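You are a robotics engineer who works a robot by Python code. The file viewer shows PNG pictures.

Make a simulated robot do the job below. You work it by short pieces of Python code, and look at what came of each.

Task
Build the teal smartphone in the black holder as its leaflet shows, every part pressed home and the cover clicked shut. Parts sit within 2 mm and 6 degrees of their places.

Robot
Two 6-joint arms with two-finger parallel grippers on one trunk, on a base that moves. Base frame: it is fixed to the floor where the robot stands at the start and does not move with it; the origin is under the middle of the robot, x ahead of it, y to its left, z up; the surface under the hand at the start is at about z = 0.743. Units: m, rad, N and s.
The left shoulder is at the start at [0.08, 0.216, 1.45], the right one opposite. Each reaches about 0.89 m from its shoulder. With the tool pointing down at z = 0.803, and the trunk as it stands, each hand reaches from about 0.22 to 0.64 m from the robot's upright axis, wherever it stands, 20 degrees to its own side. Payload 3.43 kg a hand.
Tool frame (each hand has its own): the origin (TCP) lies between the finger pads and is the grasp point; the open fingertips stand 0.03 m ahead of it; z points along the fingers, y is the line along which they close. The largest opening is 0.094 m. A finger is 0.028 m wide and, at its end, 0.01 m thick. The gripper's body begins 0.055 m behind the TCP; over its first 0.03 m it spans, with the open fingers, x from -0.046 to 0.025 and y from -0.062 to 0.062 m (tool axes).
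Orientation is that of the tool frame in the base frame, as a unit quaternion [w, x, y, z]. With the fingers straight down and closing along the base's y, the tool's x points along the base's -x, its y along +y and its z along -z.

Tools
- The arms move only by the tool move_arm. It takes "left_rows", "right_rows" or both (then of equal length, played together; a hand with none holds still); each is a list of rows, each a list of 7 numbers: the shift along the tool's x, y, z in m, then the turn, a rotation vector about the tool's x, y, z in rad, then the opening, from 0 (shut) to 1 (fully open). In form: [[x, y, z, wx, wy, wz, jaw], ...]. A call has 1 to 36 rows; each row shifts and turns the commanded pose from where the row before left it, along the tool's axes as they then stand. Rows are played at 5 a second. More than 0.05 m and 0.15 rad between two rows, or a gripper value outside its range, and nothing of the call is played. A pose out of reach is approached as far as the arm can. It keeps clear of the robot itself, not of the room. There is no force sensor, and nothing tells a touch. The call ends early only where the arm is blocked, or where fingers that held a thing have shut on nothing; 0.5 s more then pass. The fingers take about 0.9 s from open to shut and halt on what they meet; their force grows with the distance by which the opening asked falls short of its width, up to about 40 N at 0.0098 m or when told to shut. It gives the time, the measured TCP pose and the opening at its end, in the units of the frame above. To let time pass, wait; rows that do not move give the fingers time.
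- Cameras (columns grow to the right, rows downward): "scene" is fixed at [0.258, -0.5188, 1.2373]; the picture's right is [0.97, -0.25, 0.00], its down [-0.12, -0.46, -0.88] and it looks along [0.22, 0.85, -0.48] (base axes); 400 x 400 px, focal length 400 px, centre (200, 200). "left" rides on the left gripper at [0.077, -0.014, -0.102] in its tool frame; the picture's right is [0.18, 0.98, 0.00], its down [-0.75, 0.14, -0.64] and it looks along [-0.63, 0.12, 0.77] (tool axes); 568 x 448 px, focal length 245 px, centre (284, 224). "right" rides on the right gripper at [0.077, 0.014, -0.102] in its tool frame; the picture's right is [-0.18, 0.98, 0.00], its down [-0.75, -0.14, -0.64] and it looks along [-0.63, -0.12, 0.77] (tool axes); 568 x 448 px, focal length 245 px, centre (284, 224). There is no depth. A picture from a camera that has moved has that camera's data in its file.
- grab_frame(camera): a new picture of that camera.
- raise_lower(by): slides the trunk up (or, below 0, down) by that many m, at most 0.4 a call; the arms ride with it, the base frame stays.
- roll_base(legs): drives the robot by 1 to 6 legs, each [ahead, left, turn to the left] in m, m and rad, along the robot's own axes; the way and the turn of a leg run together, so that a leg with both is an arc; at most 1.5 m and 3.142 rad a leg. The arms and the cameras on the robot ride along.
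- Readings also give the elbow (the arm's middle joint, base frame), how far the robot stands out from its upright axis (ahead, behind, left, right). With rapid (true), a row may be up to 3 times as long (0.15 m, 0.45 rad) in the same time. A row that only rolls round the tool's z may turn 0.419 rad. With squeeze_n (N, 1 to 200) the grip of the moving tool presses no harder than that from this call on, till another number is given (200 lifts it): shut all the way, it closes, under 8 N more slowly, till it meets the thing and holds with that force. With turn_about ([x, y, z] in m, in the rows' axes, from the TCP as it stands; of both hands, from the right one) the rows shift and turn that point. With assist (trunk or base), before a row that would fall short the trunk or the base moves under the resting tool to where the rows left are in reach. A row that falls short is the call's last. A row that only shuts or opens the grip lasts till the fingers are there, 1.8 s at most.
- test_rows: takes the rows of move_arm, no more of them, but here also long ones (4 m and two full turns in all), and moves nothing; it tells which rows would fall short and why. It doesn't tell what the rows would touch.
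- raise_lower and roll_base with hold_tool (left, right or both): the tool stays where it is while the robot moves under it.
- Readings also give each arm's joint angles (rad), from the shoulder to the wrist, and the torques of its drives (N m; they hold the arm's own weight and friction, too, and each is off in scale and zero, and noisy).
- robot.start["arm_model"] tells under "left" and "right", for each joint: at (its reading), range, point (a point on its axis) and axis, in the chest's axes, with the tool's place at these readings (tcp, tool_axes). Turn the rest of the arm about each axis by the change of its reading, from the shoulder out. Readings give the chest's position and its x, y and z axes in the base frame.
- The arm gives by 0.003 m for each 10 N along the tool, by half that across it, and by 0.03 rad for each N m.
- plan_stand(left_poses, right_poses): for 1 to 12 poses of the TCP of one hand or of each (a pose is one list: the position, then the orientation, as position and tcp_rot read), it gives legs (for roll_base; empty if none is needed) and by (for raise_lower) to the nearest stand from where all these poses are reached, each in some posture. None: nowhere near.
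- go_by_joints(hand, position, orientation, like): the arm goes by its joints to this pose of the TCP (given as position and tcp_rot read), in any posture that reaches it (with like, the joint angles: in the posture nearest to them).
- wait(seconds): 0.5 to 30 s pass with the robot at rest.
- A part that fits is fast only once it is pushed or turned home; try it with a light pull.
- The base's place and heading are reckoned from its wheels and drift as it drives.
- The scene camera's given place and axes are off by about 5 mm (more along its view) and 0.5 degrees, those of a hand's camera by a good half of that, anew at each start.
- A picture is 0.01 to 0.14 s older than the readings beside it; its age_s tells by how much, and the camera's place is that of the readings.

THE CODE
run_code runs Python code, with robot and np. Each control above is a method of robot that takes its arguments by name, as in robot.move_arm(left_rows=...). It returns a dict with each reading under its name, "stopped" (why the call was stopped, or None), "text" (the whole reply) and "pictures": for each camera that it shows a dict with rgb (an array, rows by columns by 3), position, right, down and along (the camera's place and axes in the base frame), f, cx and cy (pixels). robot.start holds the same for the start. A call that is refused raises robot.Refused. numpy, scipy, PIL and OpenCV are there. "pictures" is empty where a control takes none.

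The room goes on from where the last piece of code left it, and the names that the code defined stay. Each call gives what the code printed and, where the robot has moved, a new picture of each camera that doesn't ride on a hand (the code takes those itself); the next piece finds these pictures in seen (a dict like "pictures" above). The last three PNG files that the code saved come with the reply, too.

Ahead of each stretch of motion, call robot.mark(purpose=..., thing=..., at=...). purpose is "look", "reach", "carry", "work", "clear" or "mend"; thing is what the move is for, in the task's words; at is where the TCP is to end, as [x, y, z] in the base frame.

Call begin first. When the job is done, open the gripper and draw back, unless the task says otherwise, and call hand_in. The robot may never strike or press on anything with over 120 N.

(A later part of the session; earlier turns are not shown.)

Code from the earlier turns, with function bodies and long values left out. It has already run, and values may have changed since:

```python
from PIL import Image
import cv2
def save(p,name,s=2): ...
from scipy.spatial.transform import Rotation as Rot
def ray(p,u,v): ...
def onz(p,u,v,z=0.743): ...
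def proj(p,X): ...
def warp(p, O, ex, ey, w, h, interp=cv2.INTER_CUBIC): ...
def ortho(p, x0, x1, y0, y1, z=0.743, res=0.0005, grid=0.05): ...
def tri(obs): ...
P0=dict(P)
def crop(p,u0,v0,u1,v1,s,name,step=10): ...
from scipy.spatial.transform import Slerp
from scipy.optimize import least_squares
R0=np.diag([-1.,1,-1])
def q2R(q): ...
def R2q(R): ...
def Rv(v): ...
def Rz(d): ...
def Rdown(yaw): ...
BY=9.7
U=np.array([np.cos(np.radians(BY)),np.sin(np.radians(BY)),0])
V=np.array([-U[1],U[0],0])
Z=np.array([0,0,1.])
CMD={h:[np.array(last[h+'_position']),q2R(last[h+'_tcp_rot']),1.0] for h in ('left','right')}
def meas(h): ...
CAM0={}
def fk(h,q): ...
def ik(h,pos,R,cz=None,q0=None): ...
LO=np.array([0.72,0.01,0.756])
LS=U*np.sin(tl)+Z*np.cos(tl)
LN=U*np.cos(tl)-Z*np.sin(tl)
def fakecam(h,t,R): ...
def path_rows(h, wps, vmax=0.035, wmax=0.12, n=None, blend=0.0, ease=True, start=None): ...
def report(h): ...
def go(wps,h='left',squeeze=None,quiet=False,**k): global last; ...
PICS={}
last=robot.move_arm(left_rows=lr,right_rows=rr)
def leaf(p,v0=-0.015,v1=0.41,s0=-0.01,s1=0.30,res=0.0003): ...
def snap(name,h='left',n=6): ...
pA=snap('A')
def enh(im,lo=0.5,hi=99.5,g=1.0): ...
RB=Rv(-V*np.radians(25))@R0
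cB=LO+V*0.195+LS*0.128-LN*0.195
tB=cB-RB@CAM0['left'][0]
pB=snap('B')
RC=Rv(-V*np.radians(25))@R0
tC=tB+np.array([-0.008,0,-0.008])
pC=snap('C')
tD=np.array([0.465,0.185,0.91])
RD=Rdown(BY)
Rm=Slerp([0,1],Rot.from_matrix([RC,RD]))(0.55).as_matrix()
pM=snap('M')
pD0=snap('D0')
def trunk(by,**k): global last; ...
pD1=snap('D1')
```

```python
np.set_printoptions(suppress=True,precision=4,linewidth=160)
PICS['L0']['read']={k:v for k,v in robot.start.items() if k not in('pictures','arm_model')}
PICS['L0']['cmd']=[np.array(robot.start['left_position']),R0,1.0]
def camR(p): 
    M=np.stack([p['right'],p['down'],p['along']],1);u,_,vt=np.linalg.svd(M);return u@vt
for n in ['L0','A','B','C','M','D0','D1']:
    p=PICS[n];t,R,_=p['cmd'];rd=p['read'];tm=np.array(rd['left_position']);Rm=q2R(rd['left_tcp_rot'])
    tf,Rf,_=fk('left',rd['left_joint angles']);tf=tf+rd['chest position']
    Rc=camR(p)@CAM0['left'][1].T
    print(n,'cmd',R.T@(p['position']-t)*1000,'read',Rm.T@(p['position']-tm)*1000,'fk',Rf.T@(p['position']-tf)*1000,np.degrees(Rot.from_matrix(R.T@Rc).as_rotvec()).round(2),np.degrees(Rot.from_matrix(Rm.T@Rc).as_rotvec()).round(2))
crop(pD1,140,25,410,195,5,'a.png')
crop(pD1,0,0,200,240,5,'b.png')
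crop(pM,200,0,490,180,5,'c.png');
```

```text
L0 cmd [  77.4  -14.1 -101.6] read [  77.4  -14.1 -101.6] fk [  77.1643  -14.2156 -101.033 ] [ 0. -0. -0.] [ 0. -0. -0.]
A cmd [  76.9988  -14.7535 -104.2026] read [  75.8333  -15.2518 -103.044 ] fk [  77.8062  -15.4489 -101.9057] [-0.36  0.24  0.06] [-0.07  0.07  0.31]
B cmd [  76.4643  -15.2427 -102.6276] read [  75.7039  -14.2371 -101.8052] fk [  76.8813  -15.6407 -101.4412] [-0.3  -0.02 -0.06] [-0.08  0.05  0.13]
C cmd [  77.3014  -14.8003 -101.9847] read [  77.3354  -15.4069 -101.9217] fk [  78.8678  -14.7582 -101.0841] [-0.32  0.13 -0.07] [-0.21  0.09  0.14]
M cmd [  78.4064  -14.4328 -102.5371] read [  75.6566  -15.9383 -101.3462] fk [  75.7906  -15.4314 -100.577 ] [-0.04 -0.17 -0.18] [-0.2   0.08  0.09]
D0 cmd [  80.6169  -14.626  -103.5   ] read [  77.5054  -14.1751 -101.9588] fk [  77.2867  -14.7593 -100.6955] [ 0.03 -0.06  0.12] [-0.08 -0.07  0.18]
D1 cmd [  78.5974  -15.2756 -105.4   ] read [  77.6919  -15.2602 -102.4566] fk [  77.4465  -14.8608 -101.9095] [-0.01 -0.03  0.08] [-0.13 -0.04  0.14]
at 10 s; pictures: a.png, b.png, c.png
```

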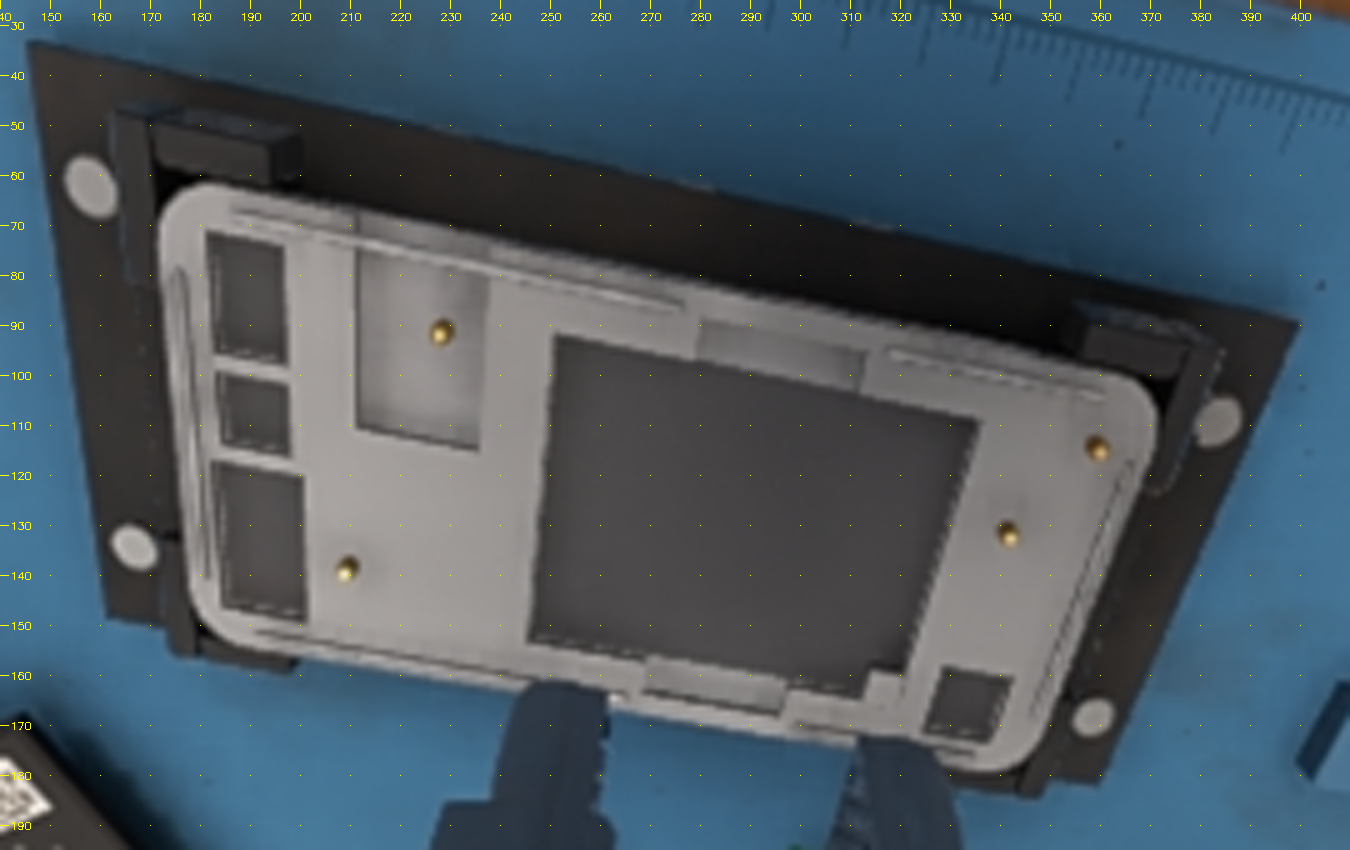

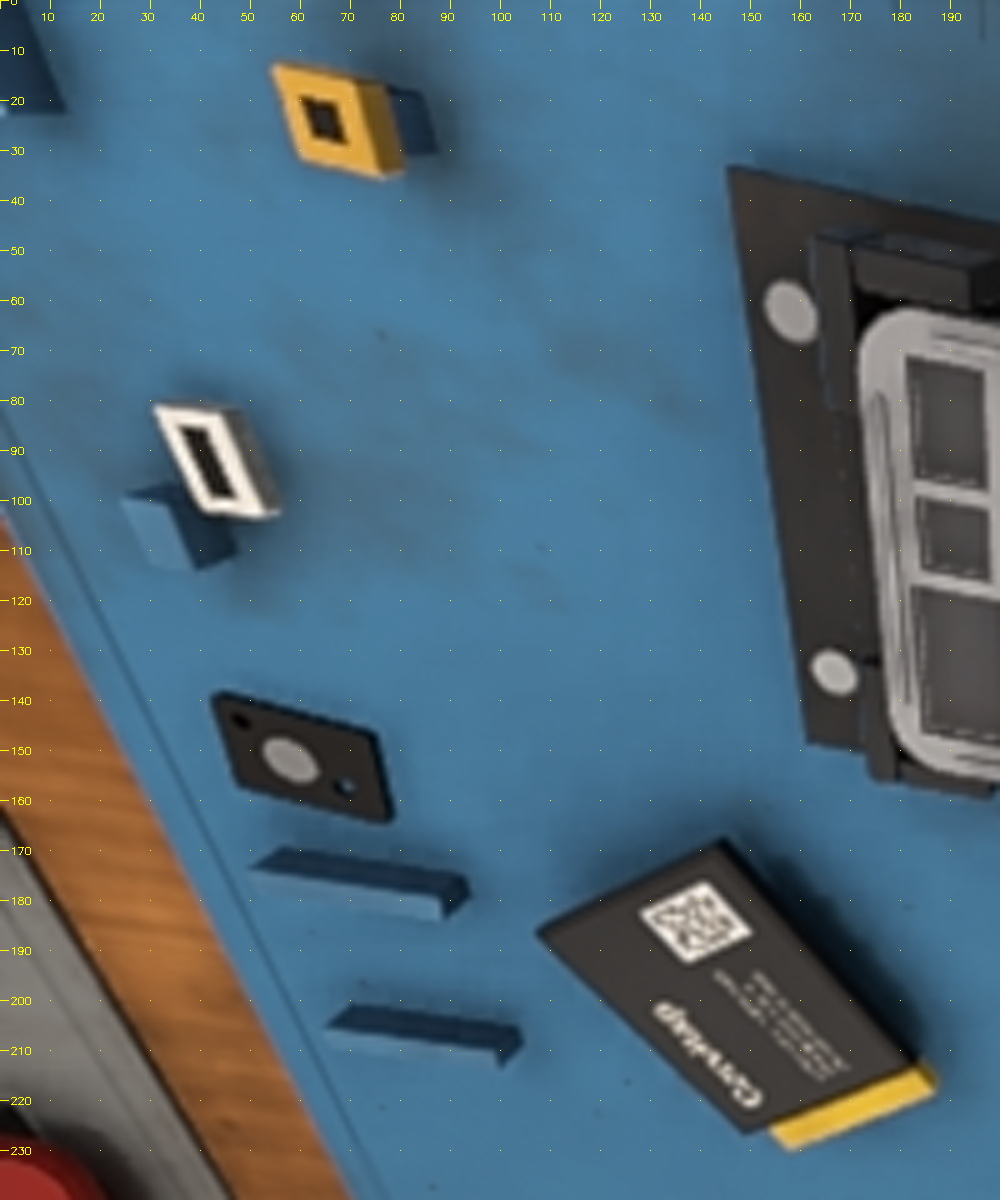

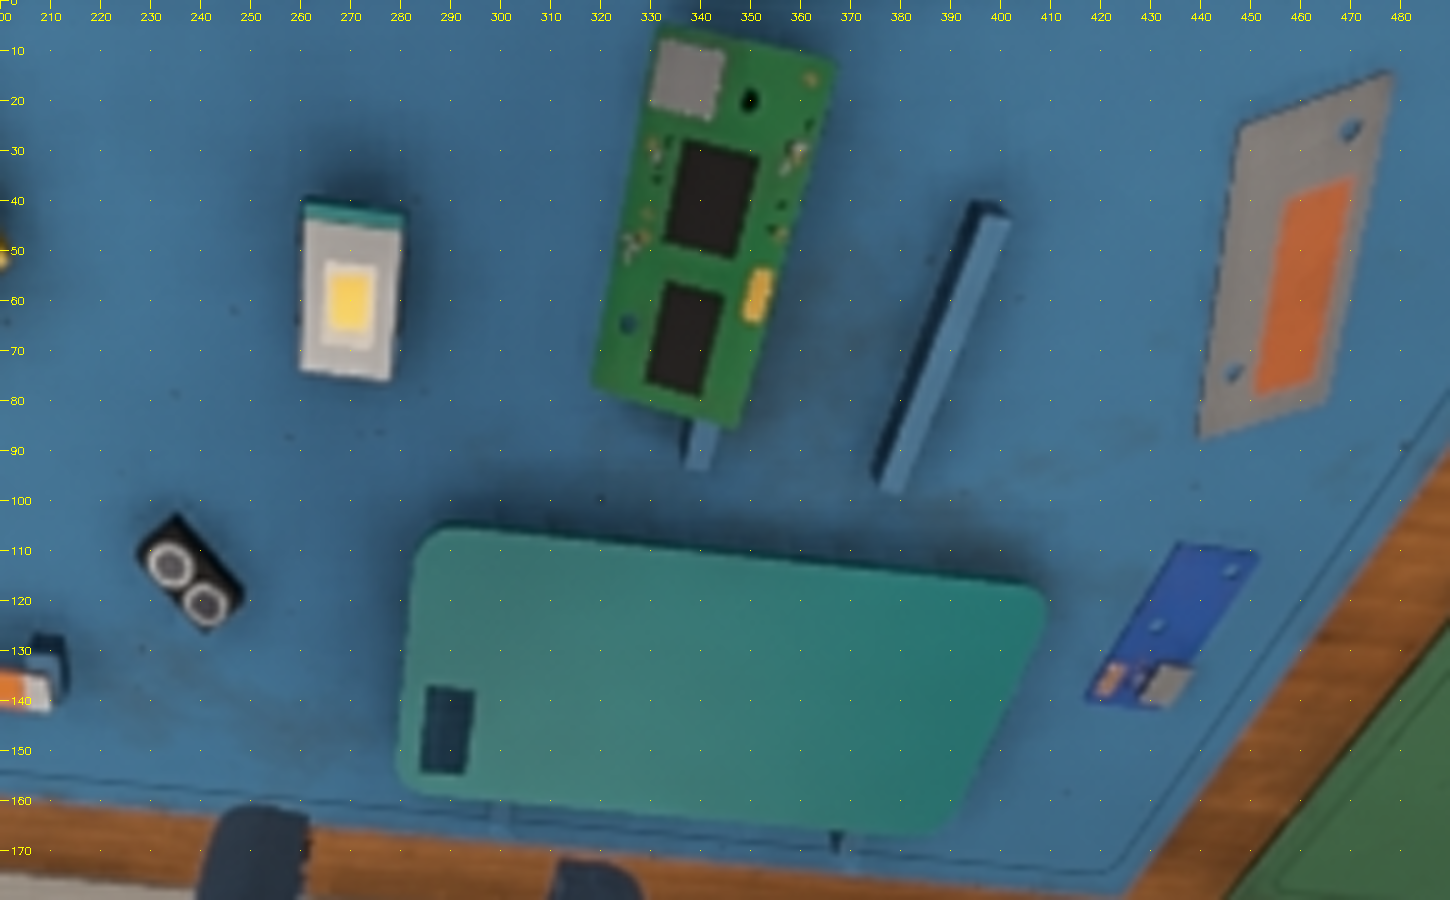

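```python
from scipy.sparse import lil_matrix
K=dict(f=244.9,cx=284.,cy=224.,k1=0.,k2=0.)
MNT=np.zeros(6)   # mount correction in camera axes: rotvec, shift
def pose_of(p,mnt=None,dev=None):
    mnt=MNT if mnt is None else mnt;dev=p.get('dev',np.zeros(6)) if dev is None else dev
    if 'R_' not in p: p['R_']=camR(p)
    R=p['R_'];return p['position']+R@mnt[3:]+dev[3:],Rv(dev[:3])@R@Rv(mnt[:3])
def projc(Xc,k=None):
    k=k or K
    x=Xc[...,:2]/np.maximum(Xc[...,2:],1e-4);r2=np.minimum((x**2).sum(-1,keepdims=True),4)
    return x*(1+k['k1']*r2+k['k2']*r2*r2)*k['f']+[k['cx'],k['cy']]
def unproj(uv):
    xd=(np.asarray(uv,float)-[K['cx'],K['cy']])/K['f'];x=xd.copy()
    for i in range(20):
        r2=(x**2).sum(-1,keepdims=True);x=xd/(1+K['k1']*r2+K['k2']*r2*r2)
    return np.concatenate([x,np.ones_like(x[...,:1])],-1)
def PR(p,X):
    c,R=pose_of(p);return projc((np.asarray(X,float)-c)@R)
def RAY(p,uv):
    c,R=pose_of(p);d=unproj(uv)@R.T;return c,d/np.linalg.norm(d,axis=-1,keepdims=True)
def ONP(p,uv,O,n):
    c,d=RAY(p,uv);return c+d*(((O-c)@n)/(d@n))[...,None]
def ONZ(p,uv,z): return ONP(p,uv,np.array([0,0,z]),Z)
def TRI(obs):
    A=np.zeros((3,3));b=np.zeros(3)
    for n,u,v in obs:
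        o,d=RAY(PICS[n],[u,v]);M=np.eye(3)-np.outer(d,d);A+=M;b+=M@o
    X=np.linalg.solve(A,b);return X,[np.round(PR(PICS[n],X)-[u,v],1) for n,u,v in obs]
def gmask(p):
    if 'mask' in p: return p['mask']
    m=np.ones((448,568),np.uint8)
    cv2.fillPoly(m,[np.array([[0,448],[0,435],[50,350],[80,325],[55,295],[78,250],[100,232],[140,235],[140,250],[330,262],[455,275],[485,345],[568,440],[568,448]])],0)
    o=p['read']['left_opening']/2;c,Rc=CAM0['left']
    for s in (-1,1):
        for (z0,z1,th) in [(0.033,0.0,0.016),(0.012,-0.06,0.024)]:
            pts=np.array([[x,s*y,z] for x in (-0.017,0.017) for y in (o-0.003,o+th) for z in (z0,z1)])
            cv2.fillConvexPoly(m,cv2.convexHull(projc((pts-c)@Rc).astype(np.int32)),0)
    for poly in p.get('extra',[]): cv2.fillConvexPoly(m,cv2.convexHull(np.int32(poly)),0)
    m[:2]=0;m[-2:]=0;m[:,:2]=0;m[:,-2:]=0
    p['mask']=m;return m
def sample(p,X,mask=False):
    uv=(PR(p,X)-0.5).astype(np.float32)
    im=cv2.remap(p['rgb'],uv[...,0],uv[...,1],cv2.INTER_CUBIC)
    if mask: return im,cv2.remap(gmask(p),uv[...,0],uv[...,1],cv2.INTER_NEAREST)
    return im
def grid3(X,e1,e2,n,res):
    g=np.arange(-n,n+1)*res;return X+g[None,:,None]*e1+g[:,None,None]*e2
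def track(lm,name,srch=0.004,thr=0.85):
    p=PICS[name];q=PICS[lm['ref']];e1,e2=lm['e'];res=lm['r']/12
    X=ONP(q,lm['obs'][lm['ref']],lm['X'],np.cross(e1,e2))
    c,R=pose_of(p)
    if (X-c)@R[:,2]<0.03: return None
    uv=PR(p,X)
    if not(0<uv[0]<568 and 0<uv[1]<448): return None
    T=sample(q,grid3(X,e1,e2,12,res));s=int(np.ceil(srch/res))+1
    I,m=sample(p,grid3(X,e1,e2,12+s,res),True)
    cc=cv2.matchTemplate(I.astype(np.float32),T.astype(np.float32),cv2.TM_CCOEFF_NORMED)
    i,j=np.unravel_index(cc.argmax(),cc.shape)
    if cc[i,j]<thr or i in(0,2*s) or j in(0,2*s) or m[i:i+25,j:j+25].min()==0: return None
    w=cc[i-1:i+2,j-1:j+2];g=np.array([w[1,2]-w[1,0],w[2,1]-w[0,1]])/2
    hx=(w[2,2]+w[0,0]-w[0,2]-w[2,0])/4
    H=np.array([[w[1,2]+w[1,0]-2*w[1,1],hx],[hx,w[2,1]+w[0,1]-2*w[1,1]]]);ev=np.linalg.eigvalsh(-H)
    if ev[0]<0.12*ev[1]: return None
    d=-np.linalg.solve(H,g)
    if np.abs(d).max()>1.2: return None
    return PR(p,X+e1*(j-s+d[0])*res+e2*(i-s+d[1])*res)
print(TRI([('D1',228.3,91.5),('D0',243.5,72.5),('L0',83,163)]), tri([(pD1,251,92),(PICS['S0'],205.3,241)]),tri([(pD1,245.5,153),(PICS['S0'],222,236.3)]))
LM=[]
def inphone(X): 
    d=X-np.array([0.457,0.166,0]);return abs(d@U)<0.036 and abs(d@V)<0.07
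def addlm(name,maxn=150,md=9,zph=0.768,sel=None,ql=0.02,rpx=6.5):
    p=PICS[name];g=cv2.cvtColor(p['rgb'],cv2.COLOR_RGB2GRAY);m=cv2.erode(gmask(p),np.ones((15,15),np.uint8))
    for lm in LM:
        if name in lm['obs']: cv2.circle(m,tuple(int(x) for x in lm['obs'][name]),md-2,0,-1)
    pts=cv2.goodFeaturesToTrack(p['rgb'][...,0].copy(),maxn,ql,md,mask=m,blockSize=5)
    if pts is None: return
    for uv in pts[:,0]+0.5:
        c,d=RAY(p,uv);Xl=ONP(p,uv,LO,LN);X=ONZ(p,uv,0.748)
        if d@LN>0 and Xl[2]>0.748:
            if (Xl-LO)@LS>0.29: continue
            X=Xl;e=(V,LS);kind='leaf'
        else:
            e=(U,V);kind='table'
            if (X-LO)@U<-0.345: continue
            if inphone(ONZ(p,uv,zph)): X=ONZ(p,uv,zph);kind='phone'
        if sel and not sel(X,kind): continue
        LM.append(dict(X=X,e=e,kind=kind,ref=name,obs={name:np.array(uv,float)},r=rpx*((X-c)@pose_of(p)[1][:,2])/245))
def retrack(names,srch,thr=0.85,lms=None):
    for lm in (LM if lms is None else lms):
        for n in names:
            if n==lm['ref'] or lm.get('dead'): continue
            uv=track(lm,n,srch,thr)
            if uv is None: lm['obs'].pop(n,None)
            else: lm['obs'][n]=uv
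NAMES=['L0','A','B','C','M','D0','D1']
for n in ['C','A','D1','M','D0']:
    k=len(LM);addlm(n,ql=0.01);retrack(NAMES,0.009,lms=LM[k:])
print(len(LM),{n:sum(n in l['obs'] and len(l['obs'])>1 for l in LM) for n in NAMES})
```

```text
(array([0.4334, 0.1365, 0.7736]), [array([ 0.4, -1.1]), array([-0.2,  0.8]), array([-0.1,  0. ])]) (array([0.4358, 0.1486, 0.7627]), [array([-2.1,  5.7]), array([-1.7,  0.5])]) (array([0.4763, 0.1562, 0.7628]), [array([-0.8,  2.8]), array([-0.9,  0.5])])
673 {'L0': 62, 'A': 36, 'B': 126, 'C': 134, 'M': 79, 'D0': 150, 'D1': 126}
at 10 s; pictures: none, as the robot has not moved
```

```python
import scipy.sparse as sp, scipy.sparse.linalg as spl
def BA(names,sdev=(0.1,0.0006),iters=8,spx=0.25,verbose=True,sint=(5,1.5,1.5,0.1,0.02),extra=None):
    global MNT
    lms=[l for l in LM if sum(n in l['obs'] for n in names)>=2]
    idx={n:np.array([i for i,l in enumerate(lms) if n in l['obs']],int) for n in names}
    ob={n:np.array([lms[i]['obs'][n] for i in idx[n]]).reshape(-1,2) for n in names}
    g=np.r_[K['f'],K['cx'],K['cy'],K['k1'],K['k2'],MNT];g0=np.r_[244.9,284,224,0,0,np.zeros(6)]
    sg=np.r_[sint,[np.radians(0.35)]*3,0.003,0.003,0.004]
    D=np.array([PICS[n].get('dev',np.zeros(6)) for n in names]);sd=np.r_[[np.radians(sdev[0])]*3,[sdev[1]]*3]
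    X=np.array([l['X'] for l in lms]);X0=X.copy();N=11+6*len(names)+3*len(lms);oX=11+6*len(names)
    def rs(n,g,d,Xs):
        c,R=pose_of(PICS[n],g[5:],d);return projc((Xs-c)@R,dict(zip(['f','cx','cy','k1','k2'],g[:5])))-ob[n]
    for it in range(iters):
        Js=[];rr=[];res={}
        for a,n in enumerate(names):
            Xs=X[idx[n]];r=rs(n,g,D[a],Xs);res[n]=r;m=len(Xs)
            if m==0: continue
            e=np.linalg.norm(r,axis=1);cs=max(0.4,3.0/(1+it)**2);w=np.repeat(1/np.sqrt(1+(e/cs)**2),2)/spx
            cols=[];vals=[]
            for k in range(11):
                h=np.zeros(11);h[k]=1e-6;vals.append((rs(n,g+h,D[a],Xs)-r).ravel()/1e-6);cols.append(np.full(2*m,k))
            for k in range(6):
                h=np.zeros(6);h[k]=1e-6;vals.append((rs(n,g,D[a]+h,Xs)-r).ravel()/1e-6);cols.append(np.full(2*m,11+6*a+k))
            for k in range(3):
                h=np.zeros(3);h[k]=1e-6;vals.append((rs(n,g,D[a],Xs+h)-r).ravel()/1e-6);cols.append(np.repeat(oX+3*idx[n]+k,2))
            Js.append(sp.csr_matrix(((np.array(vals)*w).ravel(),(np.tile(np.arange(2*m),20),np.concatenate(cols))),shape=(2*m,N)));rr.append(r.ravel()*w)
        if extra:
            r=extra(g);J=np.zeros((len(r),N))
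            for k in range(11):
                h=np.zeros(11);h[k]=1e-6;J[:,k]=(extra(g+h)-r)/1e-6
            Js.append(sp.csr_matrix(J));rr.append(r)
        pw=1/np.r_[sg,np.tile(sd,len(names)),np.full(3*len(lms),0.1)]
        Js.append(sp.diags(pw));rr.append(pw*np.r_[g-g0,D.ravel(),(X-X0).ravel()])
        J=sp.vstack(Js).tocsr();r=np.concatenate(rr);H=(J.T@J).tocsc();lu=spl.splu(H);dx=-lu.solve(J.T@r)
        g=g+dx[:11];D=D+dx[11:oX].reshape(-1,6);X=X+dx[oX:].reshape(-1,3)
    K.update(dict(zip(['f','cx','cy','k1','k2'],g[:5])));MNT=g[5:].copy()
    for a,n in enumerate(names): PICS[n]['dev']=D[a]
    for l,x in zip(lms,X): l['X']=x;l['err']=max(np.linalg.norm(PR(PICS[n],x)-l['obs'][n]) for n in l['obs'] if n in names)
    E=np.zeros((N,11));E[:11]=np.eye(11);sig=np.sqrt(np.diag(lu.solve(E)[:11]))
    if verbose:
        print('K',g[:5],'+-',sig[:5]);print('mount deg',np.degrees(g[5:8]).round(2),'+-',np.degrees(sig[5:8]).round(2),'mm',(g[8:]*1000).round(2),'+-',(sig[8:]*1000).round(2))
        for a,n in enumerate(names):
            if verbose is True or a>=len(names)-verbose: print(n,len(idx[n]),'med px %.2f'%np.median(np.linalg.norm(res[n],axis=1)),np.degrees(D[a,:3]).round(2),(D[a,3:]*1000).round(2))
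BA(NAMES,verbose=False)
def sane(l):
    if l['kind']=='leaf': return abs((l['X']-LO)@LN)<0.02
    return 0.725<l['X'][2]<0.80
LM=[l for l in LM if sane(l)]
retrack(NAMES,0.003);BA(NAMES)
```

```text
K [244.0535 285.0141 223.792    0.0016  -0.0008] +- [1.1856 0.7778 0.9131 0.0016 0.0006]
mount deg [ 0.23 -0.11  0.05] +- [0.22 0.16 0.14] mm [-1.52  0.42 -1.  ] +- [2.39 1.95 2.27]
L0 70 med px 0.16 [0.1  0.05 0.02] [-0.23 -0.17 -0.01]
A 36 med px 0.01 [-0.03  0.05  0.03] [ 0.31 -0.13 -0.37]
B 128 med px 0.02 [-0.04 -0.07  0.03] [-0.53  0.43  0.12]
C 135 med px 0.02 [-0.07 -0.05  0.01] [ 0.48 -0.26  0.48]
M 79 med px 0.05 [ 0.14  0.04 -0.26] [-0.95  0.18  0.26]
D0 152 med px 0.06 [-0.05 -0.09  0.07] [1.1  0.15 0.45]
D1 128 med px 0.06 [-0.05  0.09  0.06] [-0.18 -0.19 -0.93]
at 10 s; pictures: none, as the robot has not moved
```

```python
SINT=(0.02,0.05,0.05,1e-5,1e-5)
BA(NAMES,sint=SINT)
def camtool():
    c,Rc=CT;return c+Rc@MNT[3:],Rc@Rv(MNT[:3])
al=np.array([-0.631,0.1185,0.7667]);ri=np.array([0.1847,0.9828,0]);CT=(np.array([0.077,-0.0144,-0.102]),camR(dict(right=ri,down=np.cross(al,ri),along=al)))
def PT(X):
    c,R=camtool();return projc((np.asarray(X,float)-c)@R)
def cropo(p,u0,v0,u1,v1,s,polys=(),pts=(),g=0.7,step=10):
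    q=dict(rgb=(255*(p['rgb']/255.)**g).astype(np.uint8));im=crop(q,u0,v0,u1,v1,s,None,step)
    for k,pl in enumerate(polys):
        col=[(255,0,0),(0,255,0),(255,0,255),(0,255,255)][k%4]
        if isinstance(pl,tuple): pl,col=pl
        cv2.polylines(im,[np.int32(((np.array(pl)-[u0,v0])*s-.5)*16)],True,col,1,cv2.LINE_AA,4)
    for x in pts: cv2.drawMarker(im,tuple(np.int32((np.array(x)-[u0,v0])*s).tolist()),(255,0,0),cv2.MARKER_CROSS,9,1)
    return im
def padpolys(o): return [PT([[0.014,s*o/2,0.03],[-0.014,s*o/2,0.03],[-0.014,s*o/2,0],[0.014,s*o/2,0]]) for s in (-1,1)]
def sv(im,n): Image.fromarray(im).save(n)
sv(np.hstack([cropo(pB,145,140,220,240,9,padpolys(0.094)),cropo(pB,340,165,415,265,9,padpolys(0.094))]),'a.png')
sv(cropo(pC,215,150,355,250,9,padpolys(0.0282)),'b.png')
sv(np.hstack([cropo(PICS['S2'],130,320,190,400,10),cropo(PICS['S0'],270,125,330,205,10)]),'c.png')
```

```text
K [244.8997 284.004  223.9987   0.      -0.    ] +- [0.02   0.0499 0.05   0.     0.    ]
mount deg [ 0.17 -0.21  0.1 ] +- [0.2  0.12 0.13] mm [-1.49  0.32 -1.97] +- [2.38 1.74 1.79]
L0 70 med px 0.16 [0.09 0.06 0.  ] [-0.18 -0.2   0.08]
A 36 med px 0.01 [-0.04  0.03  0.02] [ 0.21 -0.03 -0.35]
B 128 med px 0.02 [-0.05 -0.07  0.04] [-0.48  0.51  0.13]
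C 135 med px 0.02 [-0.08 -0.05  0.02] [ 0.52 -0.16  0.49]
M 79 med px 0.06 [ 0.13  0.01 -0.28] [-1.04  0.18  0.22]
D0 152 med px 0.06 [-0.04 -0.08  0.06] [ 1.1  -0.1   0.52]
D1 128 med px 0.06 [-0.03  0.1   0.05] [-0.12 -0.22 -1.09]
at 10 s; pictures: a.png, b.png, c.png
```

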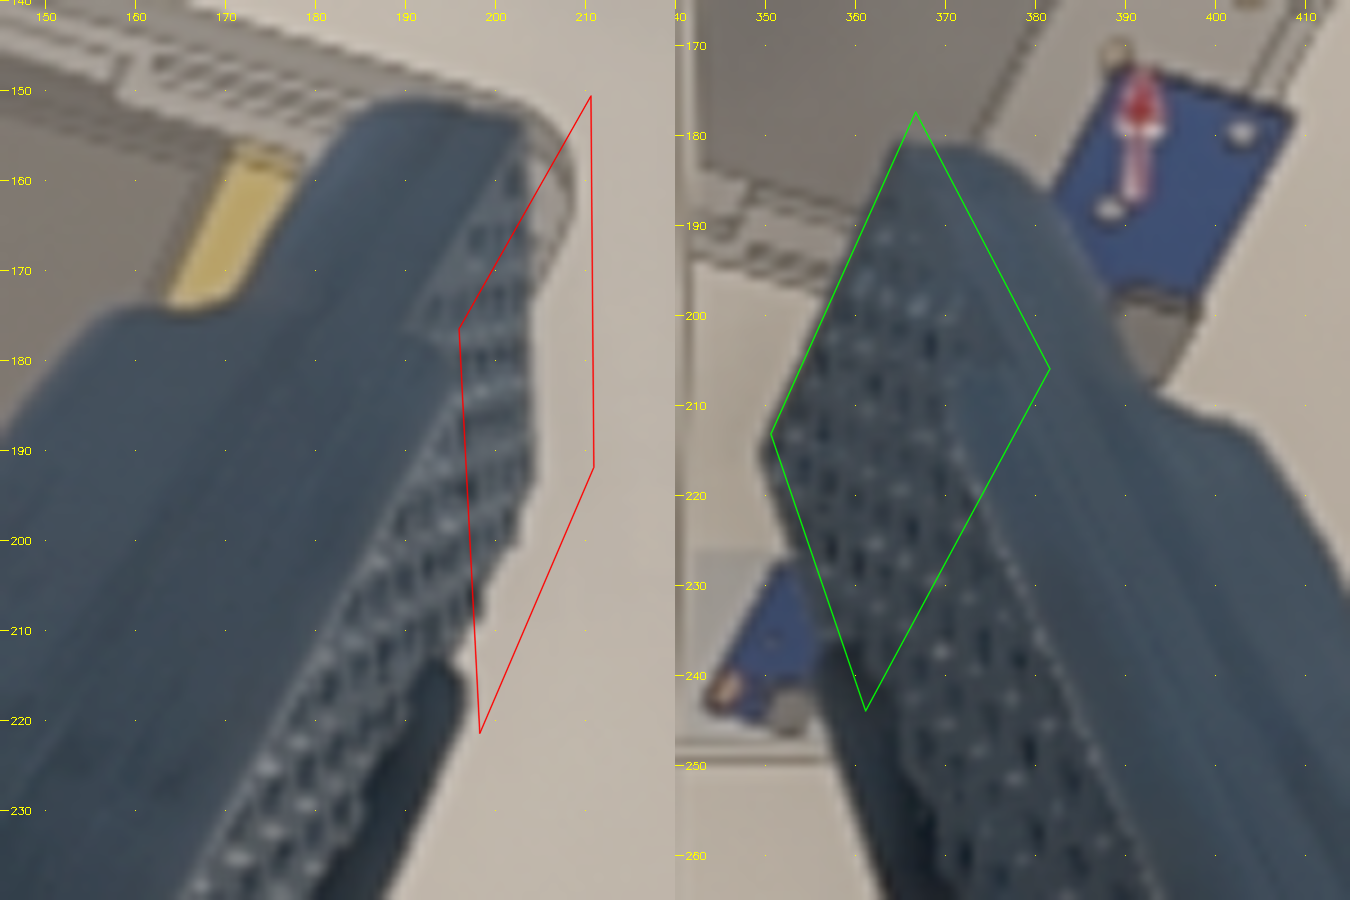

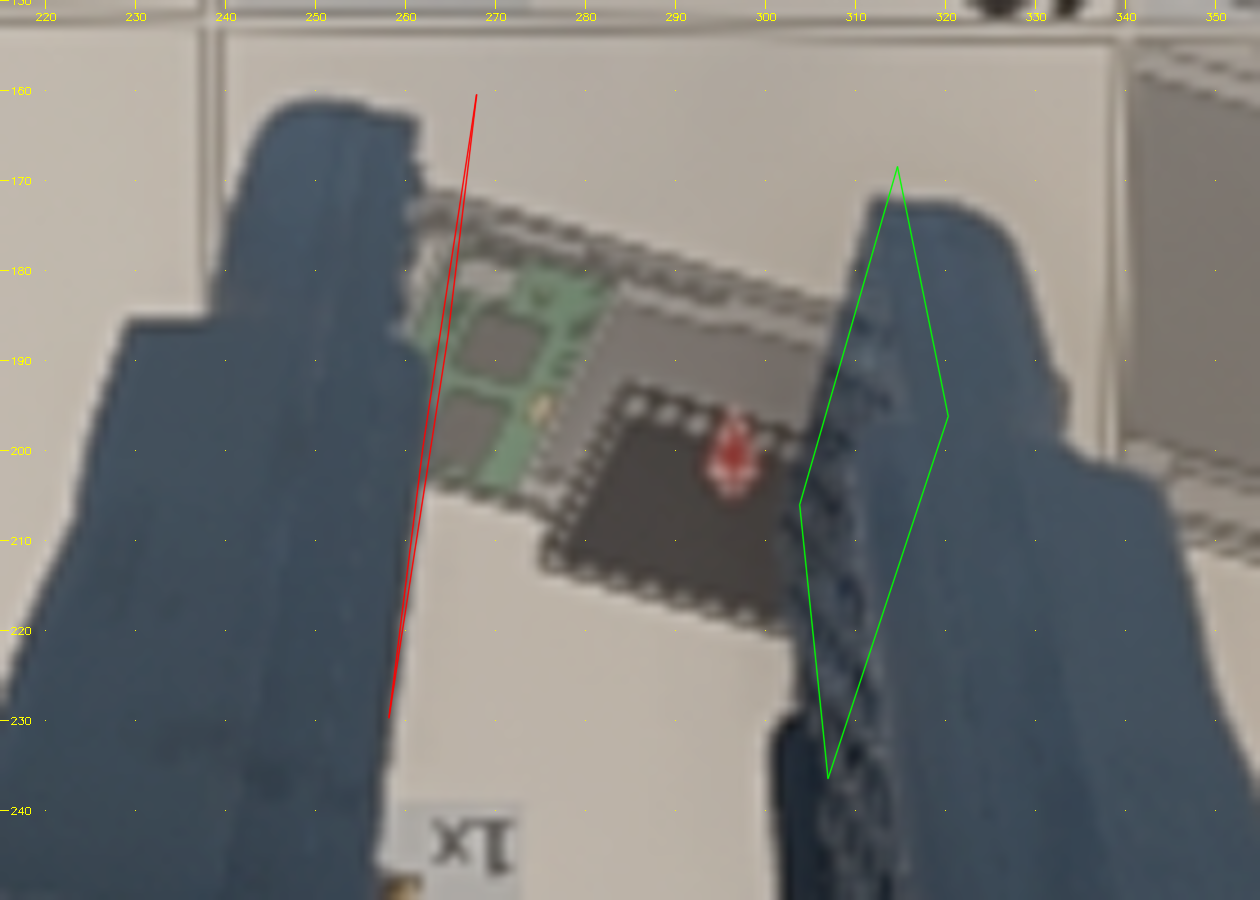

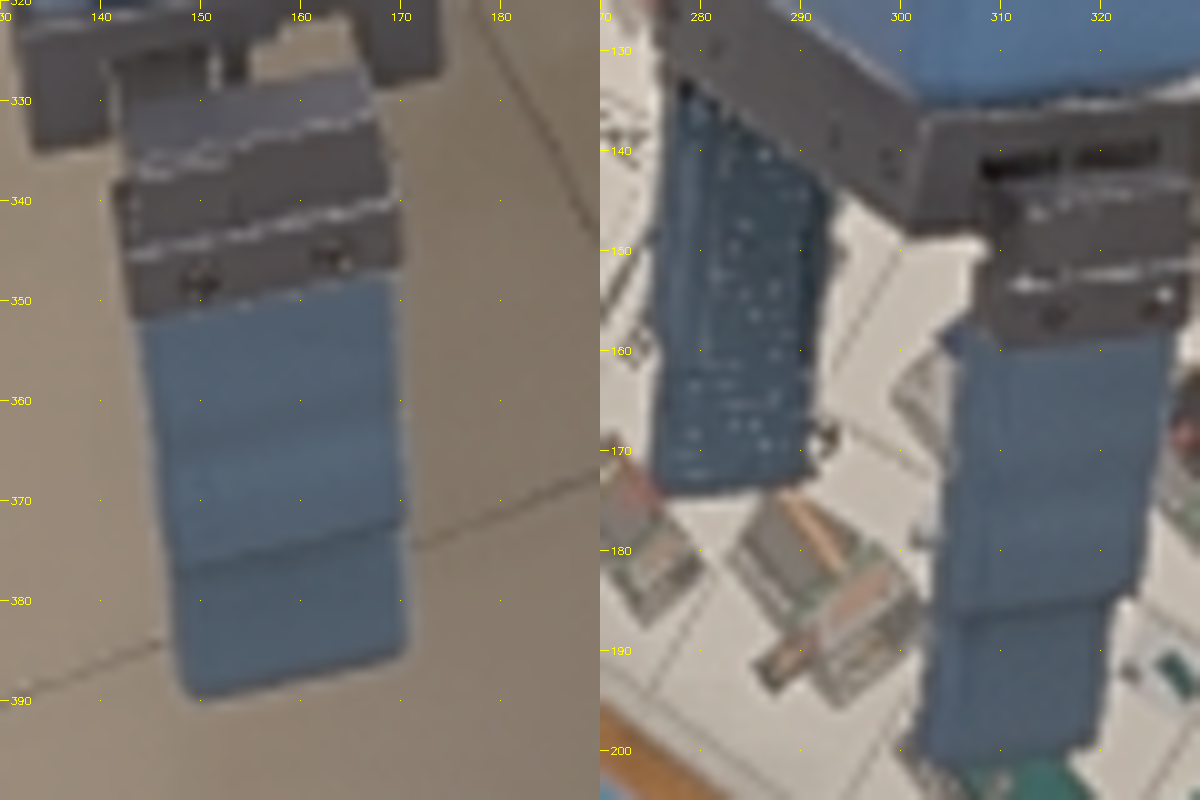

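```python
from scipy.ndimage import map_coordinates, gaussian_filter1d
def edgepts(p,a,b,n=30,w=3,ch=None,sign=0):
    a=np.array(a,float);b=np.array(b,float);t=(b-a)/np.linalg.norm(b-a);nn=np.array([-t[1],t[0]]);out=[]
    im=p['rgb'].astype(float)@(np.ones(3)/3 if ch is None else np.array(ch,float))
    s=np.arange(-w-1,w+1.01,0.1)
    for f in np.linspace(0,1,n):
        q=a+(b-a)*f+s[:,None]*nn
        v=gaussian_filter1d(map_coordinates(im,[q[:,1]-.5,q[:,0]-.5],order=1),5,order=1,mode='nearest');v=np.abs(v) if sign==0 else v*sign
        k=10+v[10:-10].argmax();out.append(q[k])
    return np.array(out)
def fitline(pts):
    for i in range(3):
        m=pts.mean(0);t=np.linalg.svd(pts-m)[2][0];e=(pts-m)@[-t[1],t[0]];pts=pts[np.abs(e)<max(0.15,2.5*e.std())]
    s=(pts-m)@t;return m+t*s.min(),m+t*s.max(),e.std()
E1=fitline(np.vstack([edgepts(pC,(132,253),(195,259.5)),edgepts(pB,(190,259),(360,279),60),edgepts(pC,(380,281.5),(435,288))]))
E2=fitline(edgepts(pD1,(115,328),(455,356.5),100,ch=(-1,0,1)));print(E1,E2)
FP=[(1,-1,0.094,203.3,153.0),(-1,-1,0.094,204.3,193),(1,1,0.094,364.5,180.8),(-1,1,0.094,349.3,215),(1,-1,0.0282,261.4,162.8),(1,1,0.0282,311.8,171.8)]
FW=[0.013,0.0009]
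def extra(g,show=False):
    c=CT[0]+CT[1]@g[8:];R=CT[1]@Rv(g[5:8])
    def f(w): return np.concatenate([(projc((np.array([a*w[0],s*(o/2+w[1]),0.0298])-c)@R)-[u,v])/(0.3 if a>0 else np.array([0.4,1.0])) for a,s,o,u,v in FP])
    r=f(FW);J=np.stack([(f(FW+np.eye(2)[k]*1e-5)-r)/1e-5 for k in range(2)],1);d=-np.linalg.lstsq(J,r,rcond=None)[0];r=r+J@d
    e=[]
    for E,sg in((E1,0.0007),(E2,0.0015)):
        n=np.cross(unproj(E[0]),unproj(E[1]));e.append((R@n)[1]/np.linalg.norm(n)/sg)
    if show: print(FW+d,r.round(1),e)
    return np.r_[r,e]
BA(NAMES,sint=SINT,extra=extra,sdev=(0.12,0.0007));extra(np.r_[np.zeros(5),MNT],True);print(camtool())
# bench frame: a along V (left), b along U (away)
O=np.array([0.457,0.166,0.])
def W(b,a,z): return O+U*b+V*a+Z*z
def Bf(X): X=np.asarray(X)-O;return np.stack([X@U,X@V,X[...,2]],-1)
def top(p,cen,hw,hh,res,yaw=None,g=0.8,step=0.005,polys=(),pts=()):
    yaw=BY if yaw is None else yaw;u=Rz(yaw)[:,0];v=Rz(yaw)[:,1];cen=np.array(cen,float)
    nw=int(round(hw/res));nh=int(round(hh/res))
    X=cen-np.arange(-nw,nw+1)[None,:,None]*res*v-np.arange(-nh,nh+1)[:,None,None]*res*u
    im=(255*(sample(p,X)/255.)**g).astype(np.uint8).copy()
    def px(Y):
        Y=ONZ(p,PR(p,Y),cen[2])-cen;return np.stack([nw-Y@v/res,nh-Y@u/res],-1)
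    if step:
        for a in np.arange(-int(hw/step),int(hw/step)+1)*step:
            c=int(round(nw-a/res));cv2.line(im,(c,0),(c,6),(255,255,0));cv2.putText(im,'%g'%round(a*1000,1),(c-8,17),0,0.35,(255,255,0))
            for b in np.arange(-int(hh/step),int(hh/step)+1)*step:
                r=int(round(nh-b/res));im[r:r+1,max(c-1,0):c+2]=(255,255,0);im[max(r-1,0):r+2,c:c+1]=(255,255,0)
        for b in np.arange(-int(hh/step),int(hh/step)+1)*step:
            r=int(round(nh-b/res));cv2.line(im,(0,r),(6,r),(255,255,0));cv2.putText(im,'%g'%round(b*1000,1),(8,r+4),0,0.35,(255,255,0))
    for k,pl in enumerate(polys):
        col=[(255,0,0),(0,255,0),(255,0,255),(0,255,255)][k%4]
        if isinstance(pl,tuple): pl,col=pl
        cv2.polylines(im,[np.int32(px(np.array(pl))*16)],True,col,1,cv2.LINE_AA,4)
    for x in pts:
        lab=None
        if isinstance(x,tuple): x,lab=x
        q=tuple(np.int32(px(np.array(x))+.5).tolist());cv2.drawMarker(im,q,(255,0,0),cv2.MARKER_CROSS,7,1)
        if lab: cv2.putText(im,lab,(q[0]+3,q[1]-3),0,0.42,(255,255,255),3);cv2.putText(im,lab,(q[0]+3,q[1]-3),0,0.42,(160,0,0),1)
    return im
def parallax(l):
    d=np.array([RAY(PICS[n],uv)[1] for n,uv in l['obs'].items()]);return np.degrees(np.arccos(np.clip((d@d.T).min(),-1,1)))
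good=[l for l in LM if l['kind']!='leaf' and len(l['obs'])>=2 and l['err']<0.5 and parallax(l)>12]
sv(top(pD0,W(0.06,0,0.745),0.22,0.15,0.0003,step=0.02,pts=[(l['X'],'%.1f'%(l['X'][2]*1000-700)) for l in good]),'a.png')
```

```text
(array([132.1157, 251.9098]), array([434.9825, 288.1487]), np.float64(0.11986014738834824)) (array([115.1252, 326.5053]), array([455.0915, 355.4084]), np.float64(0.19993823162503543))
K [244.8994 284.0042 223.9975   0.      -0.    ] +- [0.02   0.0499 0.0499 0.     0.    ]
mount deg [ 0.13 -0.13  0.13] +- [0.12 0.1  0.04] mm [ 0.9  -1.17 -0.34] +- [0.28 0.39 0.68]
L0 70 med px 0.16 [ 0.08  0.05 -0.01] [-0.43 -0.34  0.31]
A 36 med px 0.01 [-0.05  0.05  0.01] [-0.05 -0.07 -0.28]
B 128 med px 0.02 [-0.05 -0.06  0.05] [-0.39  0.54 -0.01]
C 135 med px 0.02 [-0.08 -0.04  0.02] [ 0.57 -0.15  0.28]
M 79 med px 0.05 [ 0.13  0.   -0.3 ] [-1.31  0.15  0.3 ]
D0 152 med px 0.07 [-0.05 -0.1   0.06] [ 1.38 -0.07  0.54]
D1 128 med px 0.06 [-0.04  0.09  0.05] [ 0.21 -0.09 -1.11]
[0.0133 0.001 ] [-0.2  0.6  0.1 -0.2 -0.1 -0.9 -0.4 -0.3 -0.1  0.8  0.6 -0.6] [np.float64(0.20167359921793865), np.float64(0.4024226099216206)]
(array([ 0.0783, -0.0137, -0.1015]), array([[ 0.1816, -0.7553, -0.6297],
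       [ 0.9834,  0.1396,  0.116 ],
       [ 0.0003, -0.6403,  0.7681]]))
at 10 s; pictures: a.png
```

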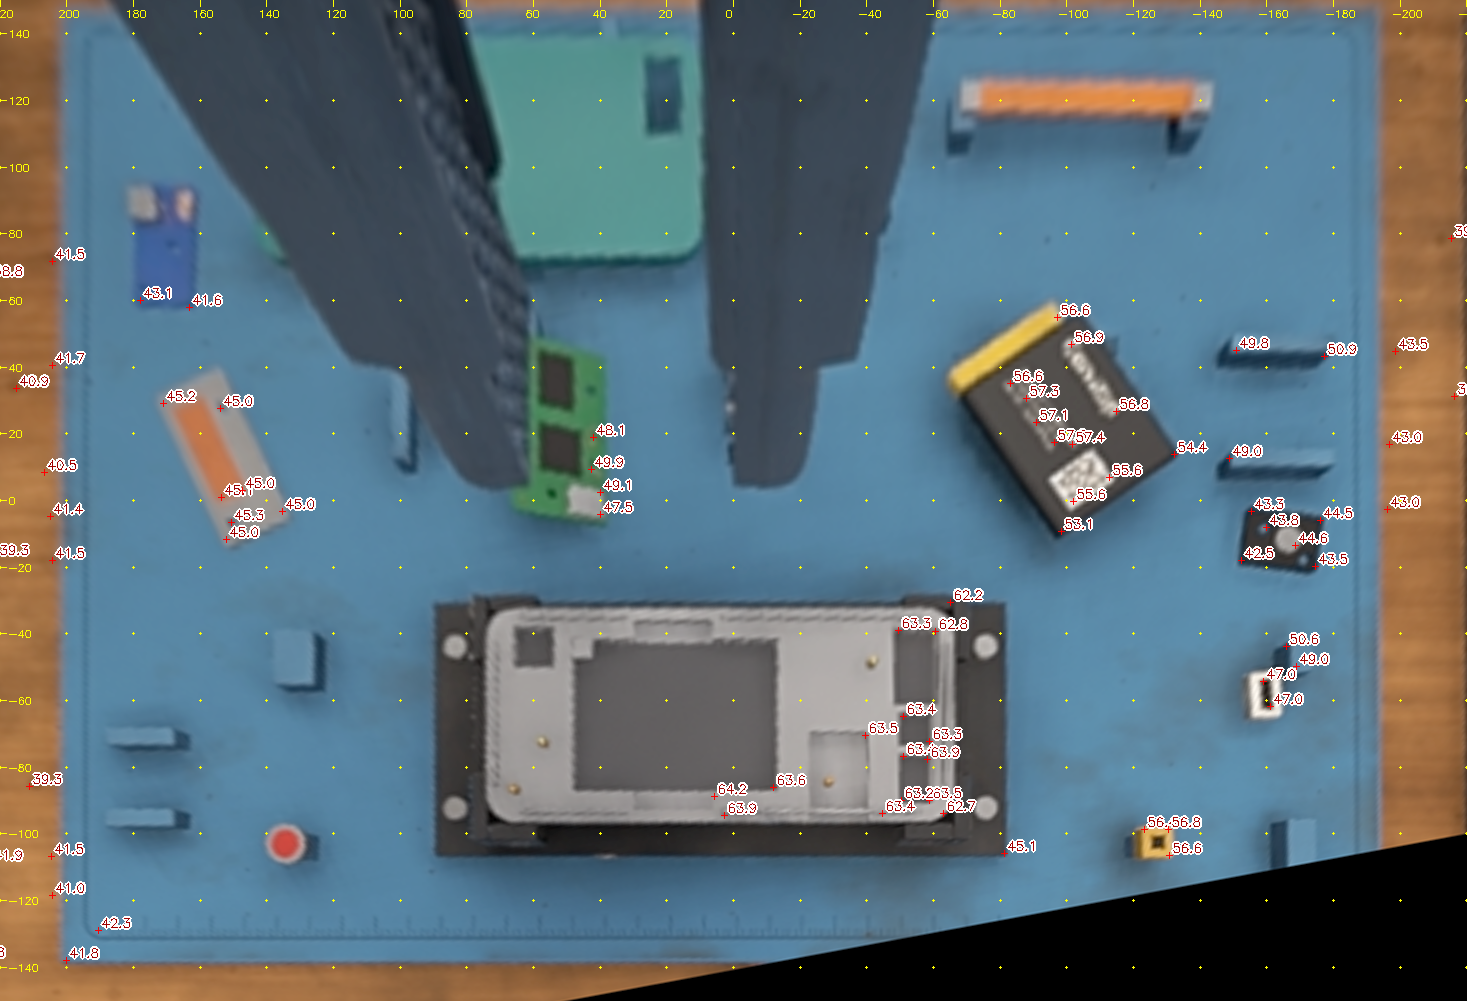

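```python
sv(top(pD1,W(-0.012,0,0.7637),0.072,0.038,0.0001),'a.png')
Xc=ONZ(pM,[237.7,117],0.749);print(Xc,Bf(Xc))
sv(top(pM,Xc,0.025,0.025,0.00007),'b.png')
sv(np.hstack([cropo(PICS['S2'],240,218,300,248,12),cropo(PICS['R0'],380,107,415,137,12)]),'c.png')
```

```text
[0.6081 0.1554 0.749 ] [ 0.1472 -0.0359  0.749 ]
at 10 s; pictures: a.png, b.png, c.png
```

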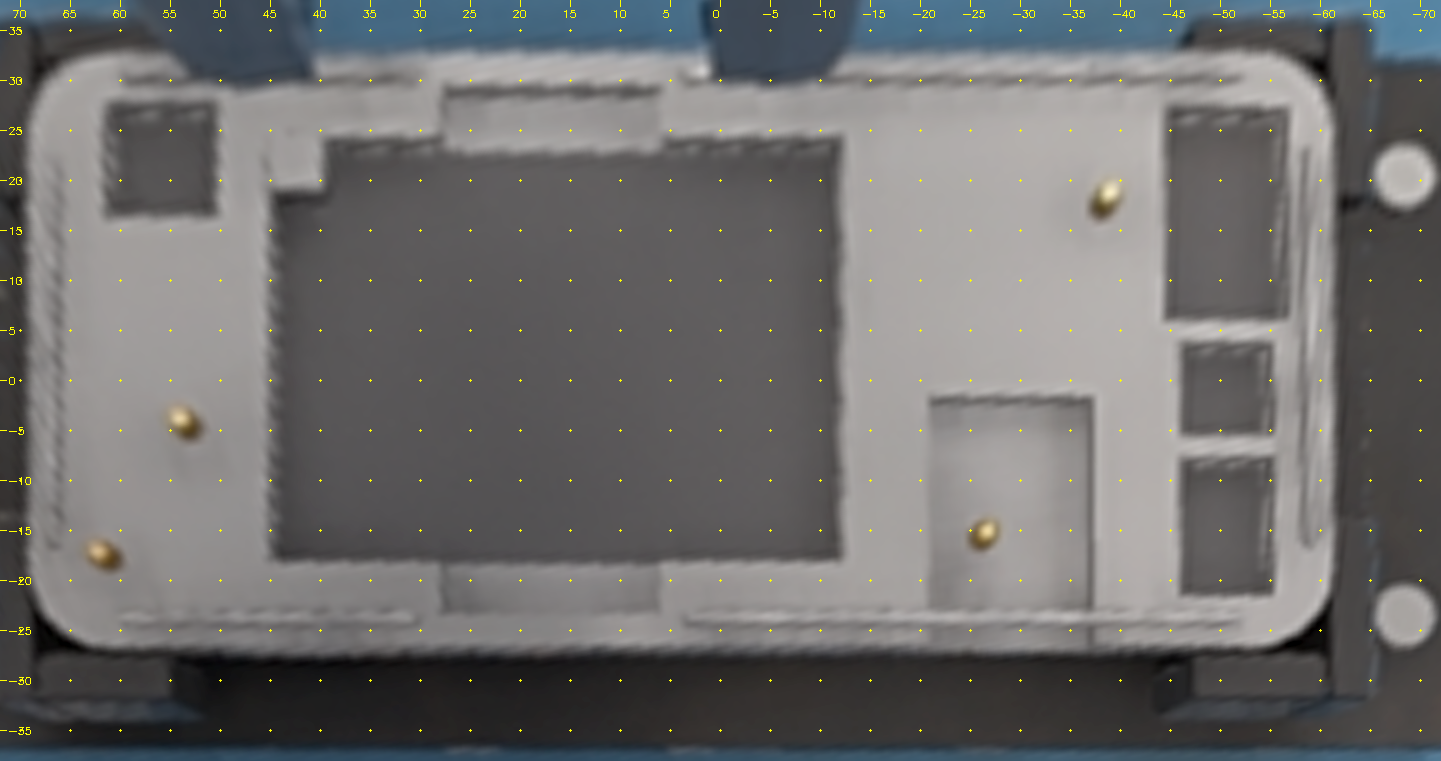

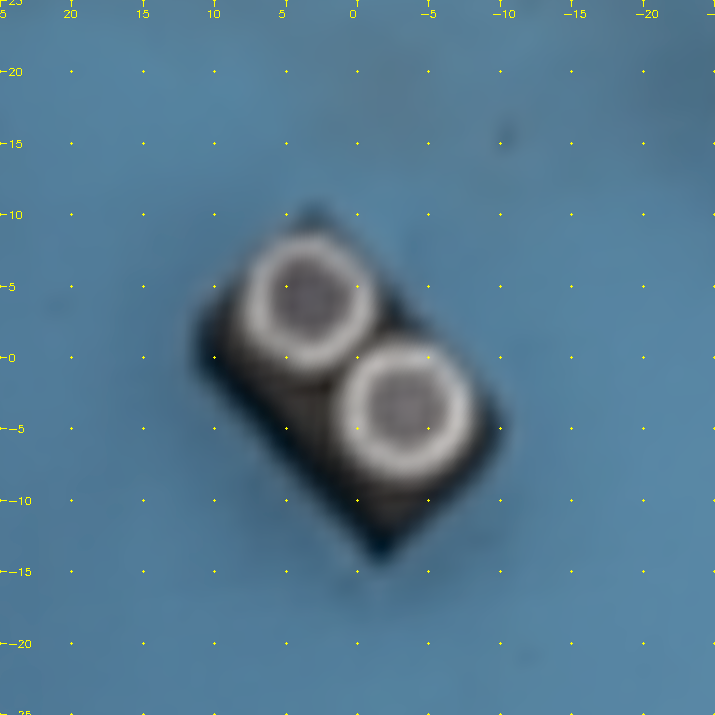

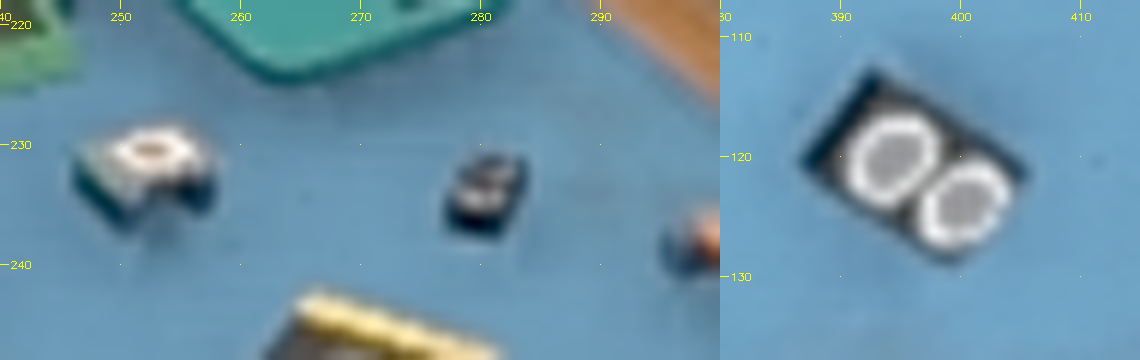

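```python
def toolpose(p):
    c,R=pose_of(p);ct,Rt=camtool();Rw=R@Rt.T;return c-Rw@ct,Rw
def tipof(t,R): return t+0.03*R[:,2]
def ypr(R):
    M=R@R0.T;yaw=np.degrees(np.arctan2(M[1,0],M[0,0]));return np.r_[yaw,np.degrees(Rot.from_matrix(Rz(-yaw)@M).as_rotvec()[:2])]
def show(n):
    p=PICS[n];t,R=toolpose(p);tc,Rc,_=p['cmd']
    print(n,'tip(b,a,z) mm',(Bf(tipof(t,R))*1000).round(2),'yaw,roll,pitch',ypr(R).round(2),'| true-cmd',((Bf(tipof(t,R))-Bf(tipof(tc,Rc)))*1000).round(2),np.degrees(Rot.from_matrix(R@Rc.T).as_rotvec()).round(2))
for n in NAMES: show(n)
def locate(n,srch=0.004,sel=None):
    p=PICS[n]
    for s in (srch,0.0015):
        retrack([n],s,lms=[l for l in LM if len([k for k in l['obs'] if k!=n])>=2 and l.get('err',9)<0.8 and (sel is None or sel(l))])
        ls=[l for l in LM if n in l['obs'] and l['ref']!=n]
        if len(ls)<4: print('few landmarks',len(ls));break
        X=np.array([l['X'] for l in ls]);ob=np.array([l['obs'][n] for l in ls])
        def f(d):
            c,R=pose_of(p,None,d);return np.r_[((projc((X-c)@R)-ob)/0.3).ravel(),d/np.r_[[0.002]*3,[0.0008]*3]]
        p['dev']=least_squares(f,p.get('dev',np.zeros(6)),loss='soft_l1',x_scale=1e-3).x
    if n not in NAMES: NAMES.append(n)
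def tp(b,a,z,R): return W(b/1000,a/1000,z/1000)-0.03*R[:,2]   # TCP for a fingertip place in mm
def mk(purpose,thing,t): robot.mark(purpose=purpose,thing=thing,at=[round(float(x),4) for x in t])
R2=Rdown(51.1);t2=tp(147.2,-35.9,765,R2);print(ik('left',t2-[0,0,0.02],R2))
mk('reach','rear camera module',t2-[0,0,0.018])
go([(tp(135,-31,790,R2),Rdown(48),0.24),(t2,R2,0.24,0.02)],blend=0.7)
p=snap('g2a');save(p,'a.png')
```

```text
L0 tip(b,a,z) mm [-101.23  239.02  940.65] yaw,roll,pitch [ 0.12 -0.03  0.04] | true-cmd [-0.93  0.21 -0.15] [-0.03  0.04  0.12]
A tip(b,a,z) mm [ 319.82   -1.89 1002.94] yaw,roll,pitch [ -3.07   8.35 -40.93] | true-cmd [-1.77  0.33  0.72] [0.09 0.25 0.25]
B tip(b,a,z) mm [263.77  -1.86 883.52] yaw,roll,pitch [ -0.7    4.47 -24.72] | true-cmd [-0.04  0.37  0.98] [ 0.04 -0.11  0.3 ]
C tip(b,a,z) mm [256.06  -0.74 874.54] yaw,roll,pitch [ -0.69   4.45 -24.55] | true-cmd [0.13 0.13 0.01] [0.03 0.06 0.3 ]
M tip(b,a,z) mm [119.06   9.8  877.76] yaw,roll,pitch [  5.24   1.38 -11.38] | true-cmd [-2.35  0.36  0.91] [ 0.01 -0.2  -0.01]
D0 tip(b,a,z) mm [  9.19  16.47 882.22] yaw,roll,pitch [ 9.77 -0.21 -0.17] | true-cmd [-1.9  -0.91  2.22] [-0.17 -0.2   0.07]
D1 tip(b,a,z) mm [  9.55  16.22 807.2 ] yaw,roll,pitch [ 9.8  -0.13  0.05] | true-cmd [-1.54 -1.16  2.2 ] [-0.13  0.02  0.1 ]
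(array([-0.11,  0.6 ,  0.  ,  0.72,  0.  , -1.31,  1.01]), np.float64(0.0), np.float64(0.68))
left t=11.9 pos [0.6059 0.1562 0.7985] err mm [-2.2  0.8  3.5] rot err deg [-0.21 -0.1   0.19] open 0.0222 stopped None tq [-0.04, 19.59, 0.28, 5.43, 0.01, 0.04, -0.06] cz 1.3752
at 12 s; pictures: scene, a.png
```

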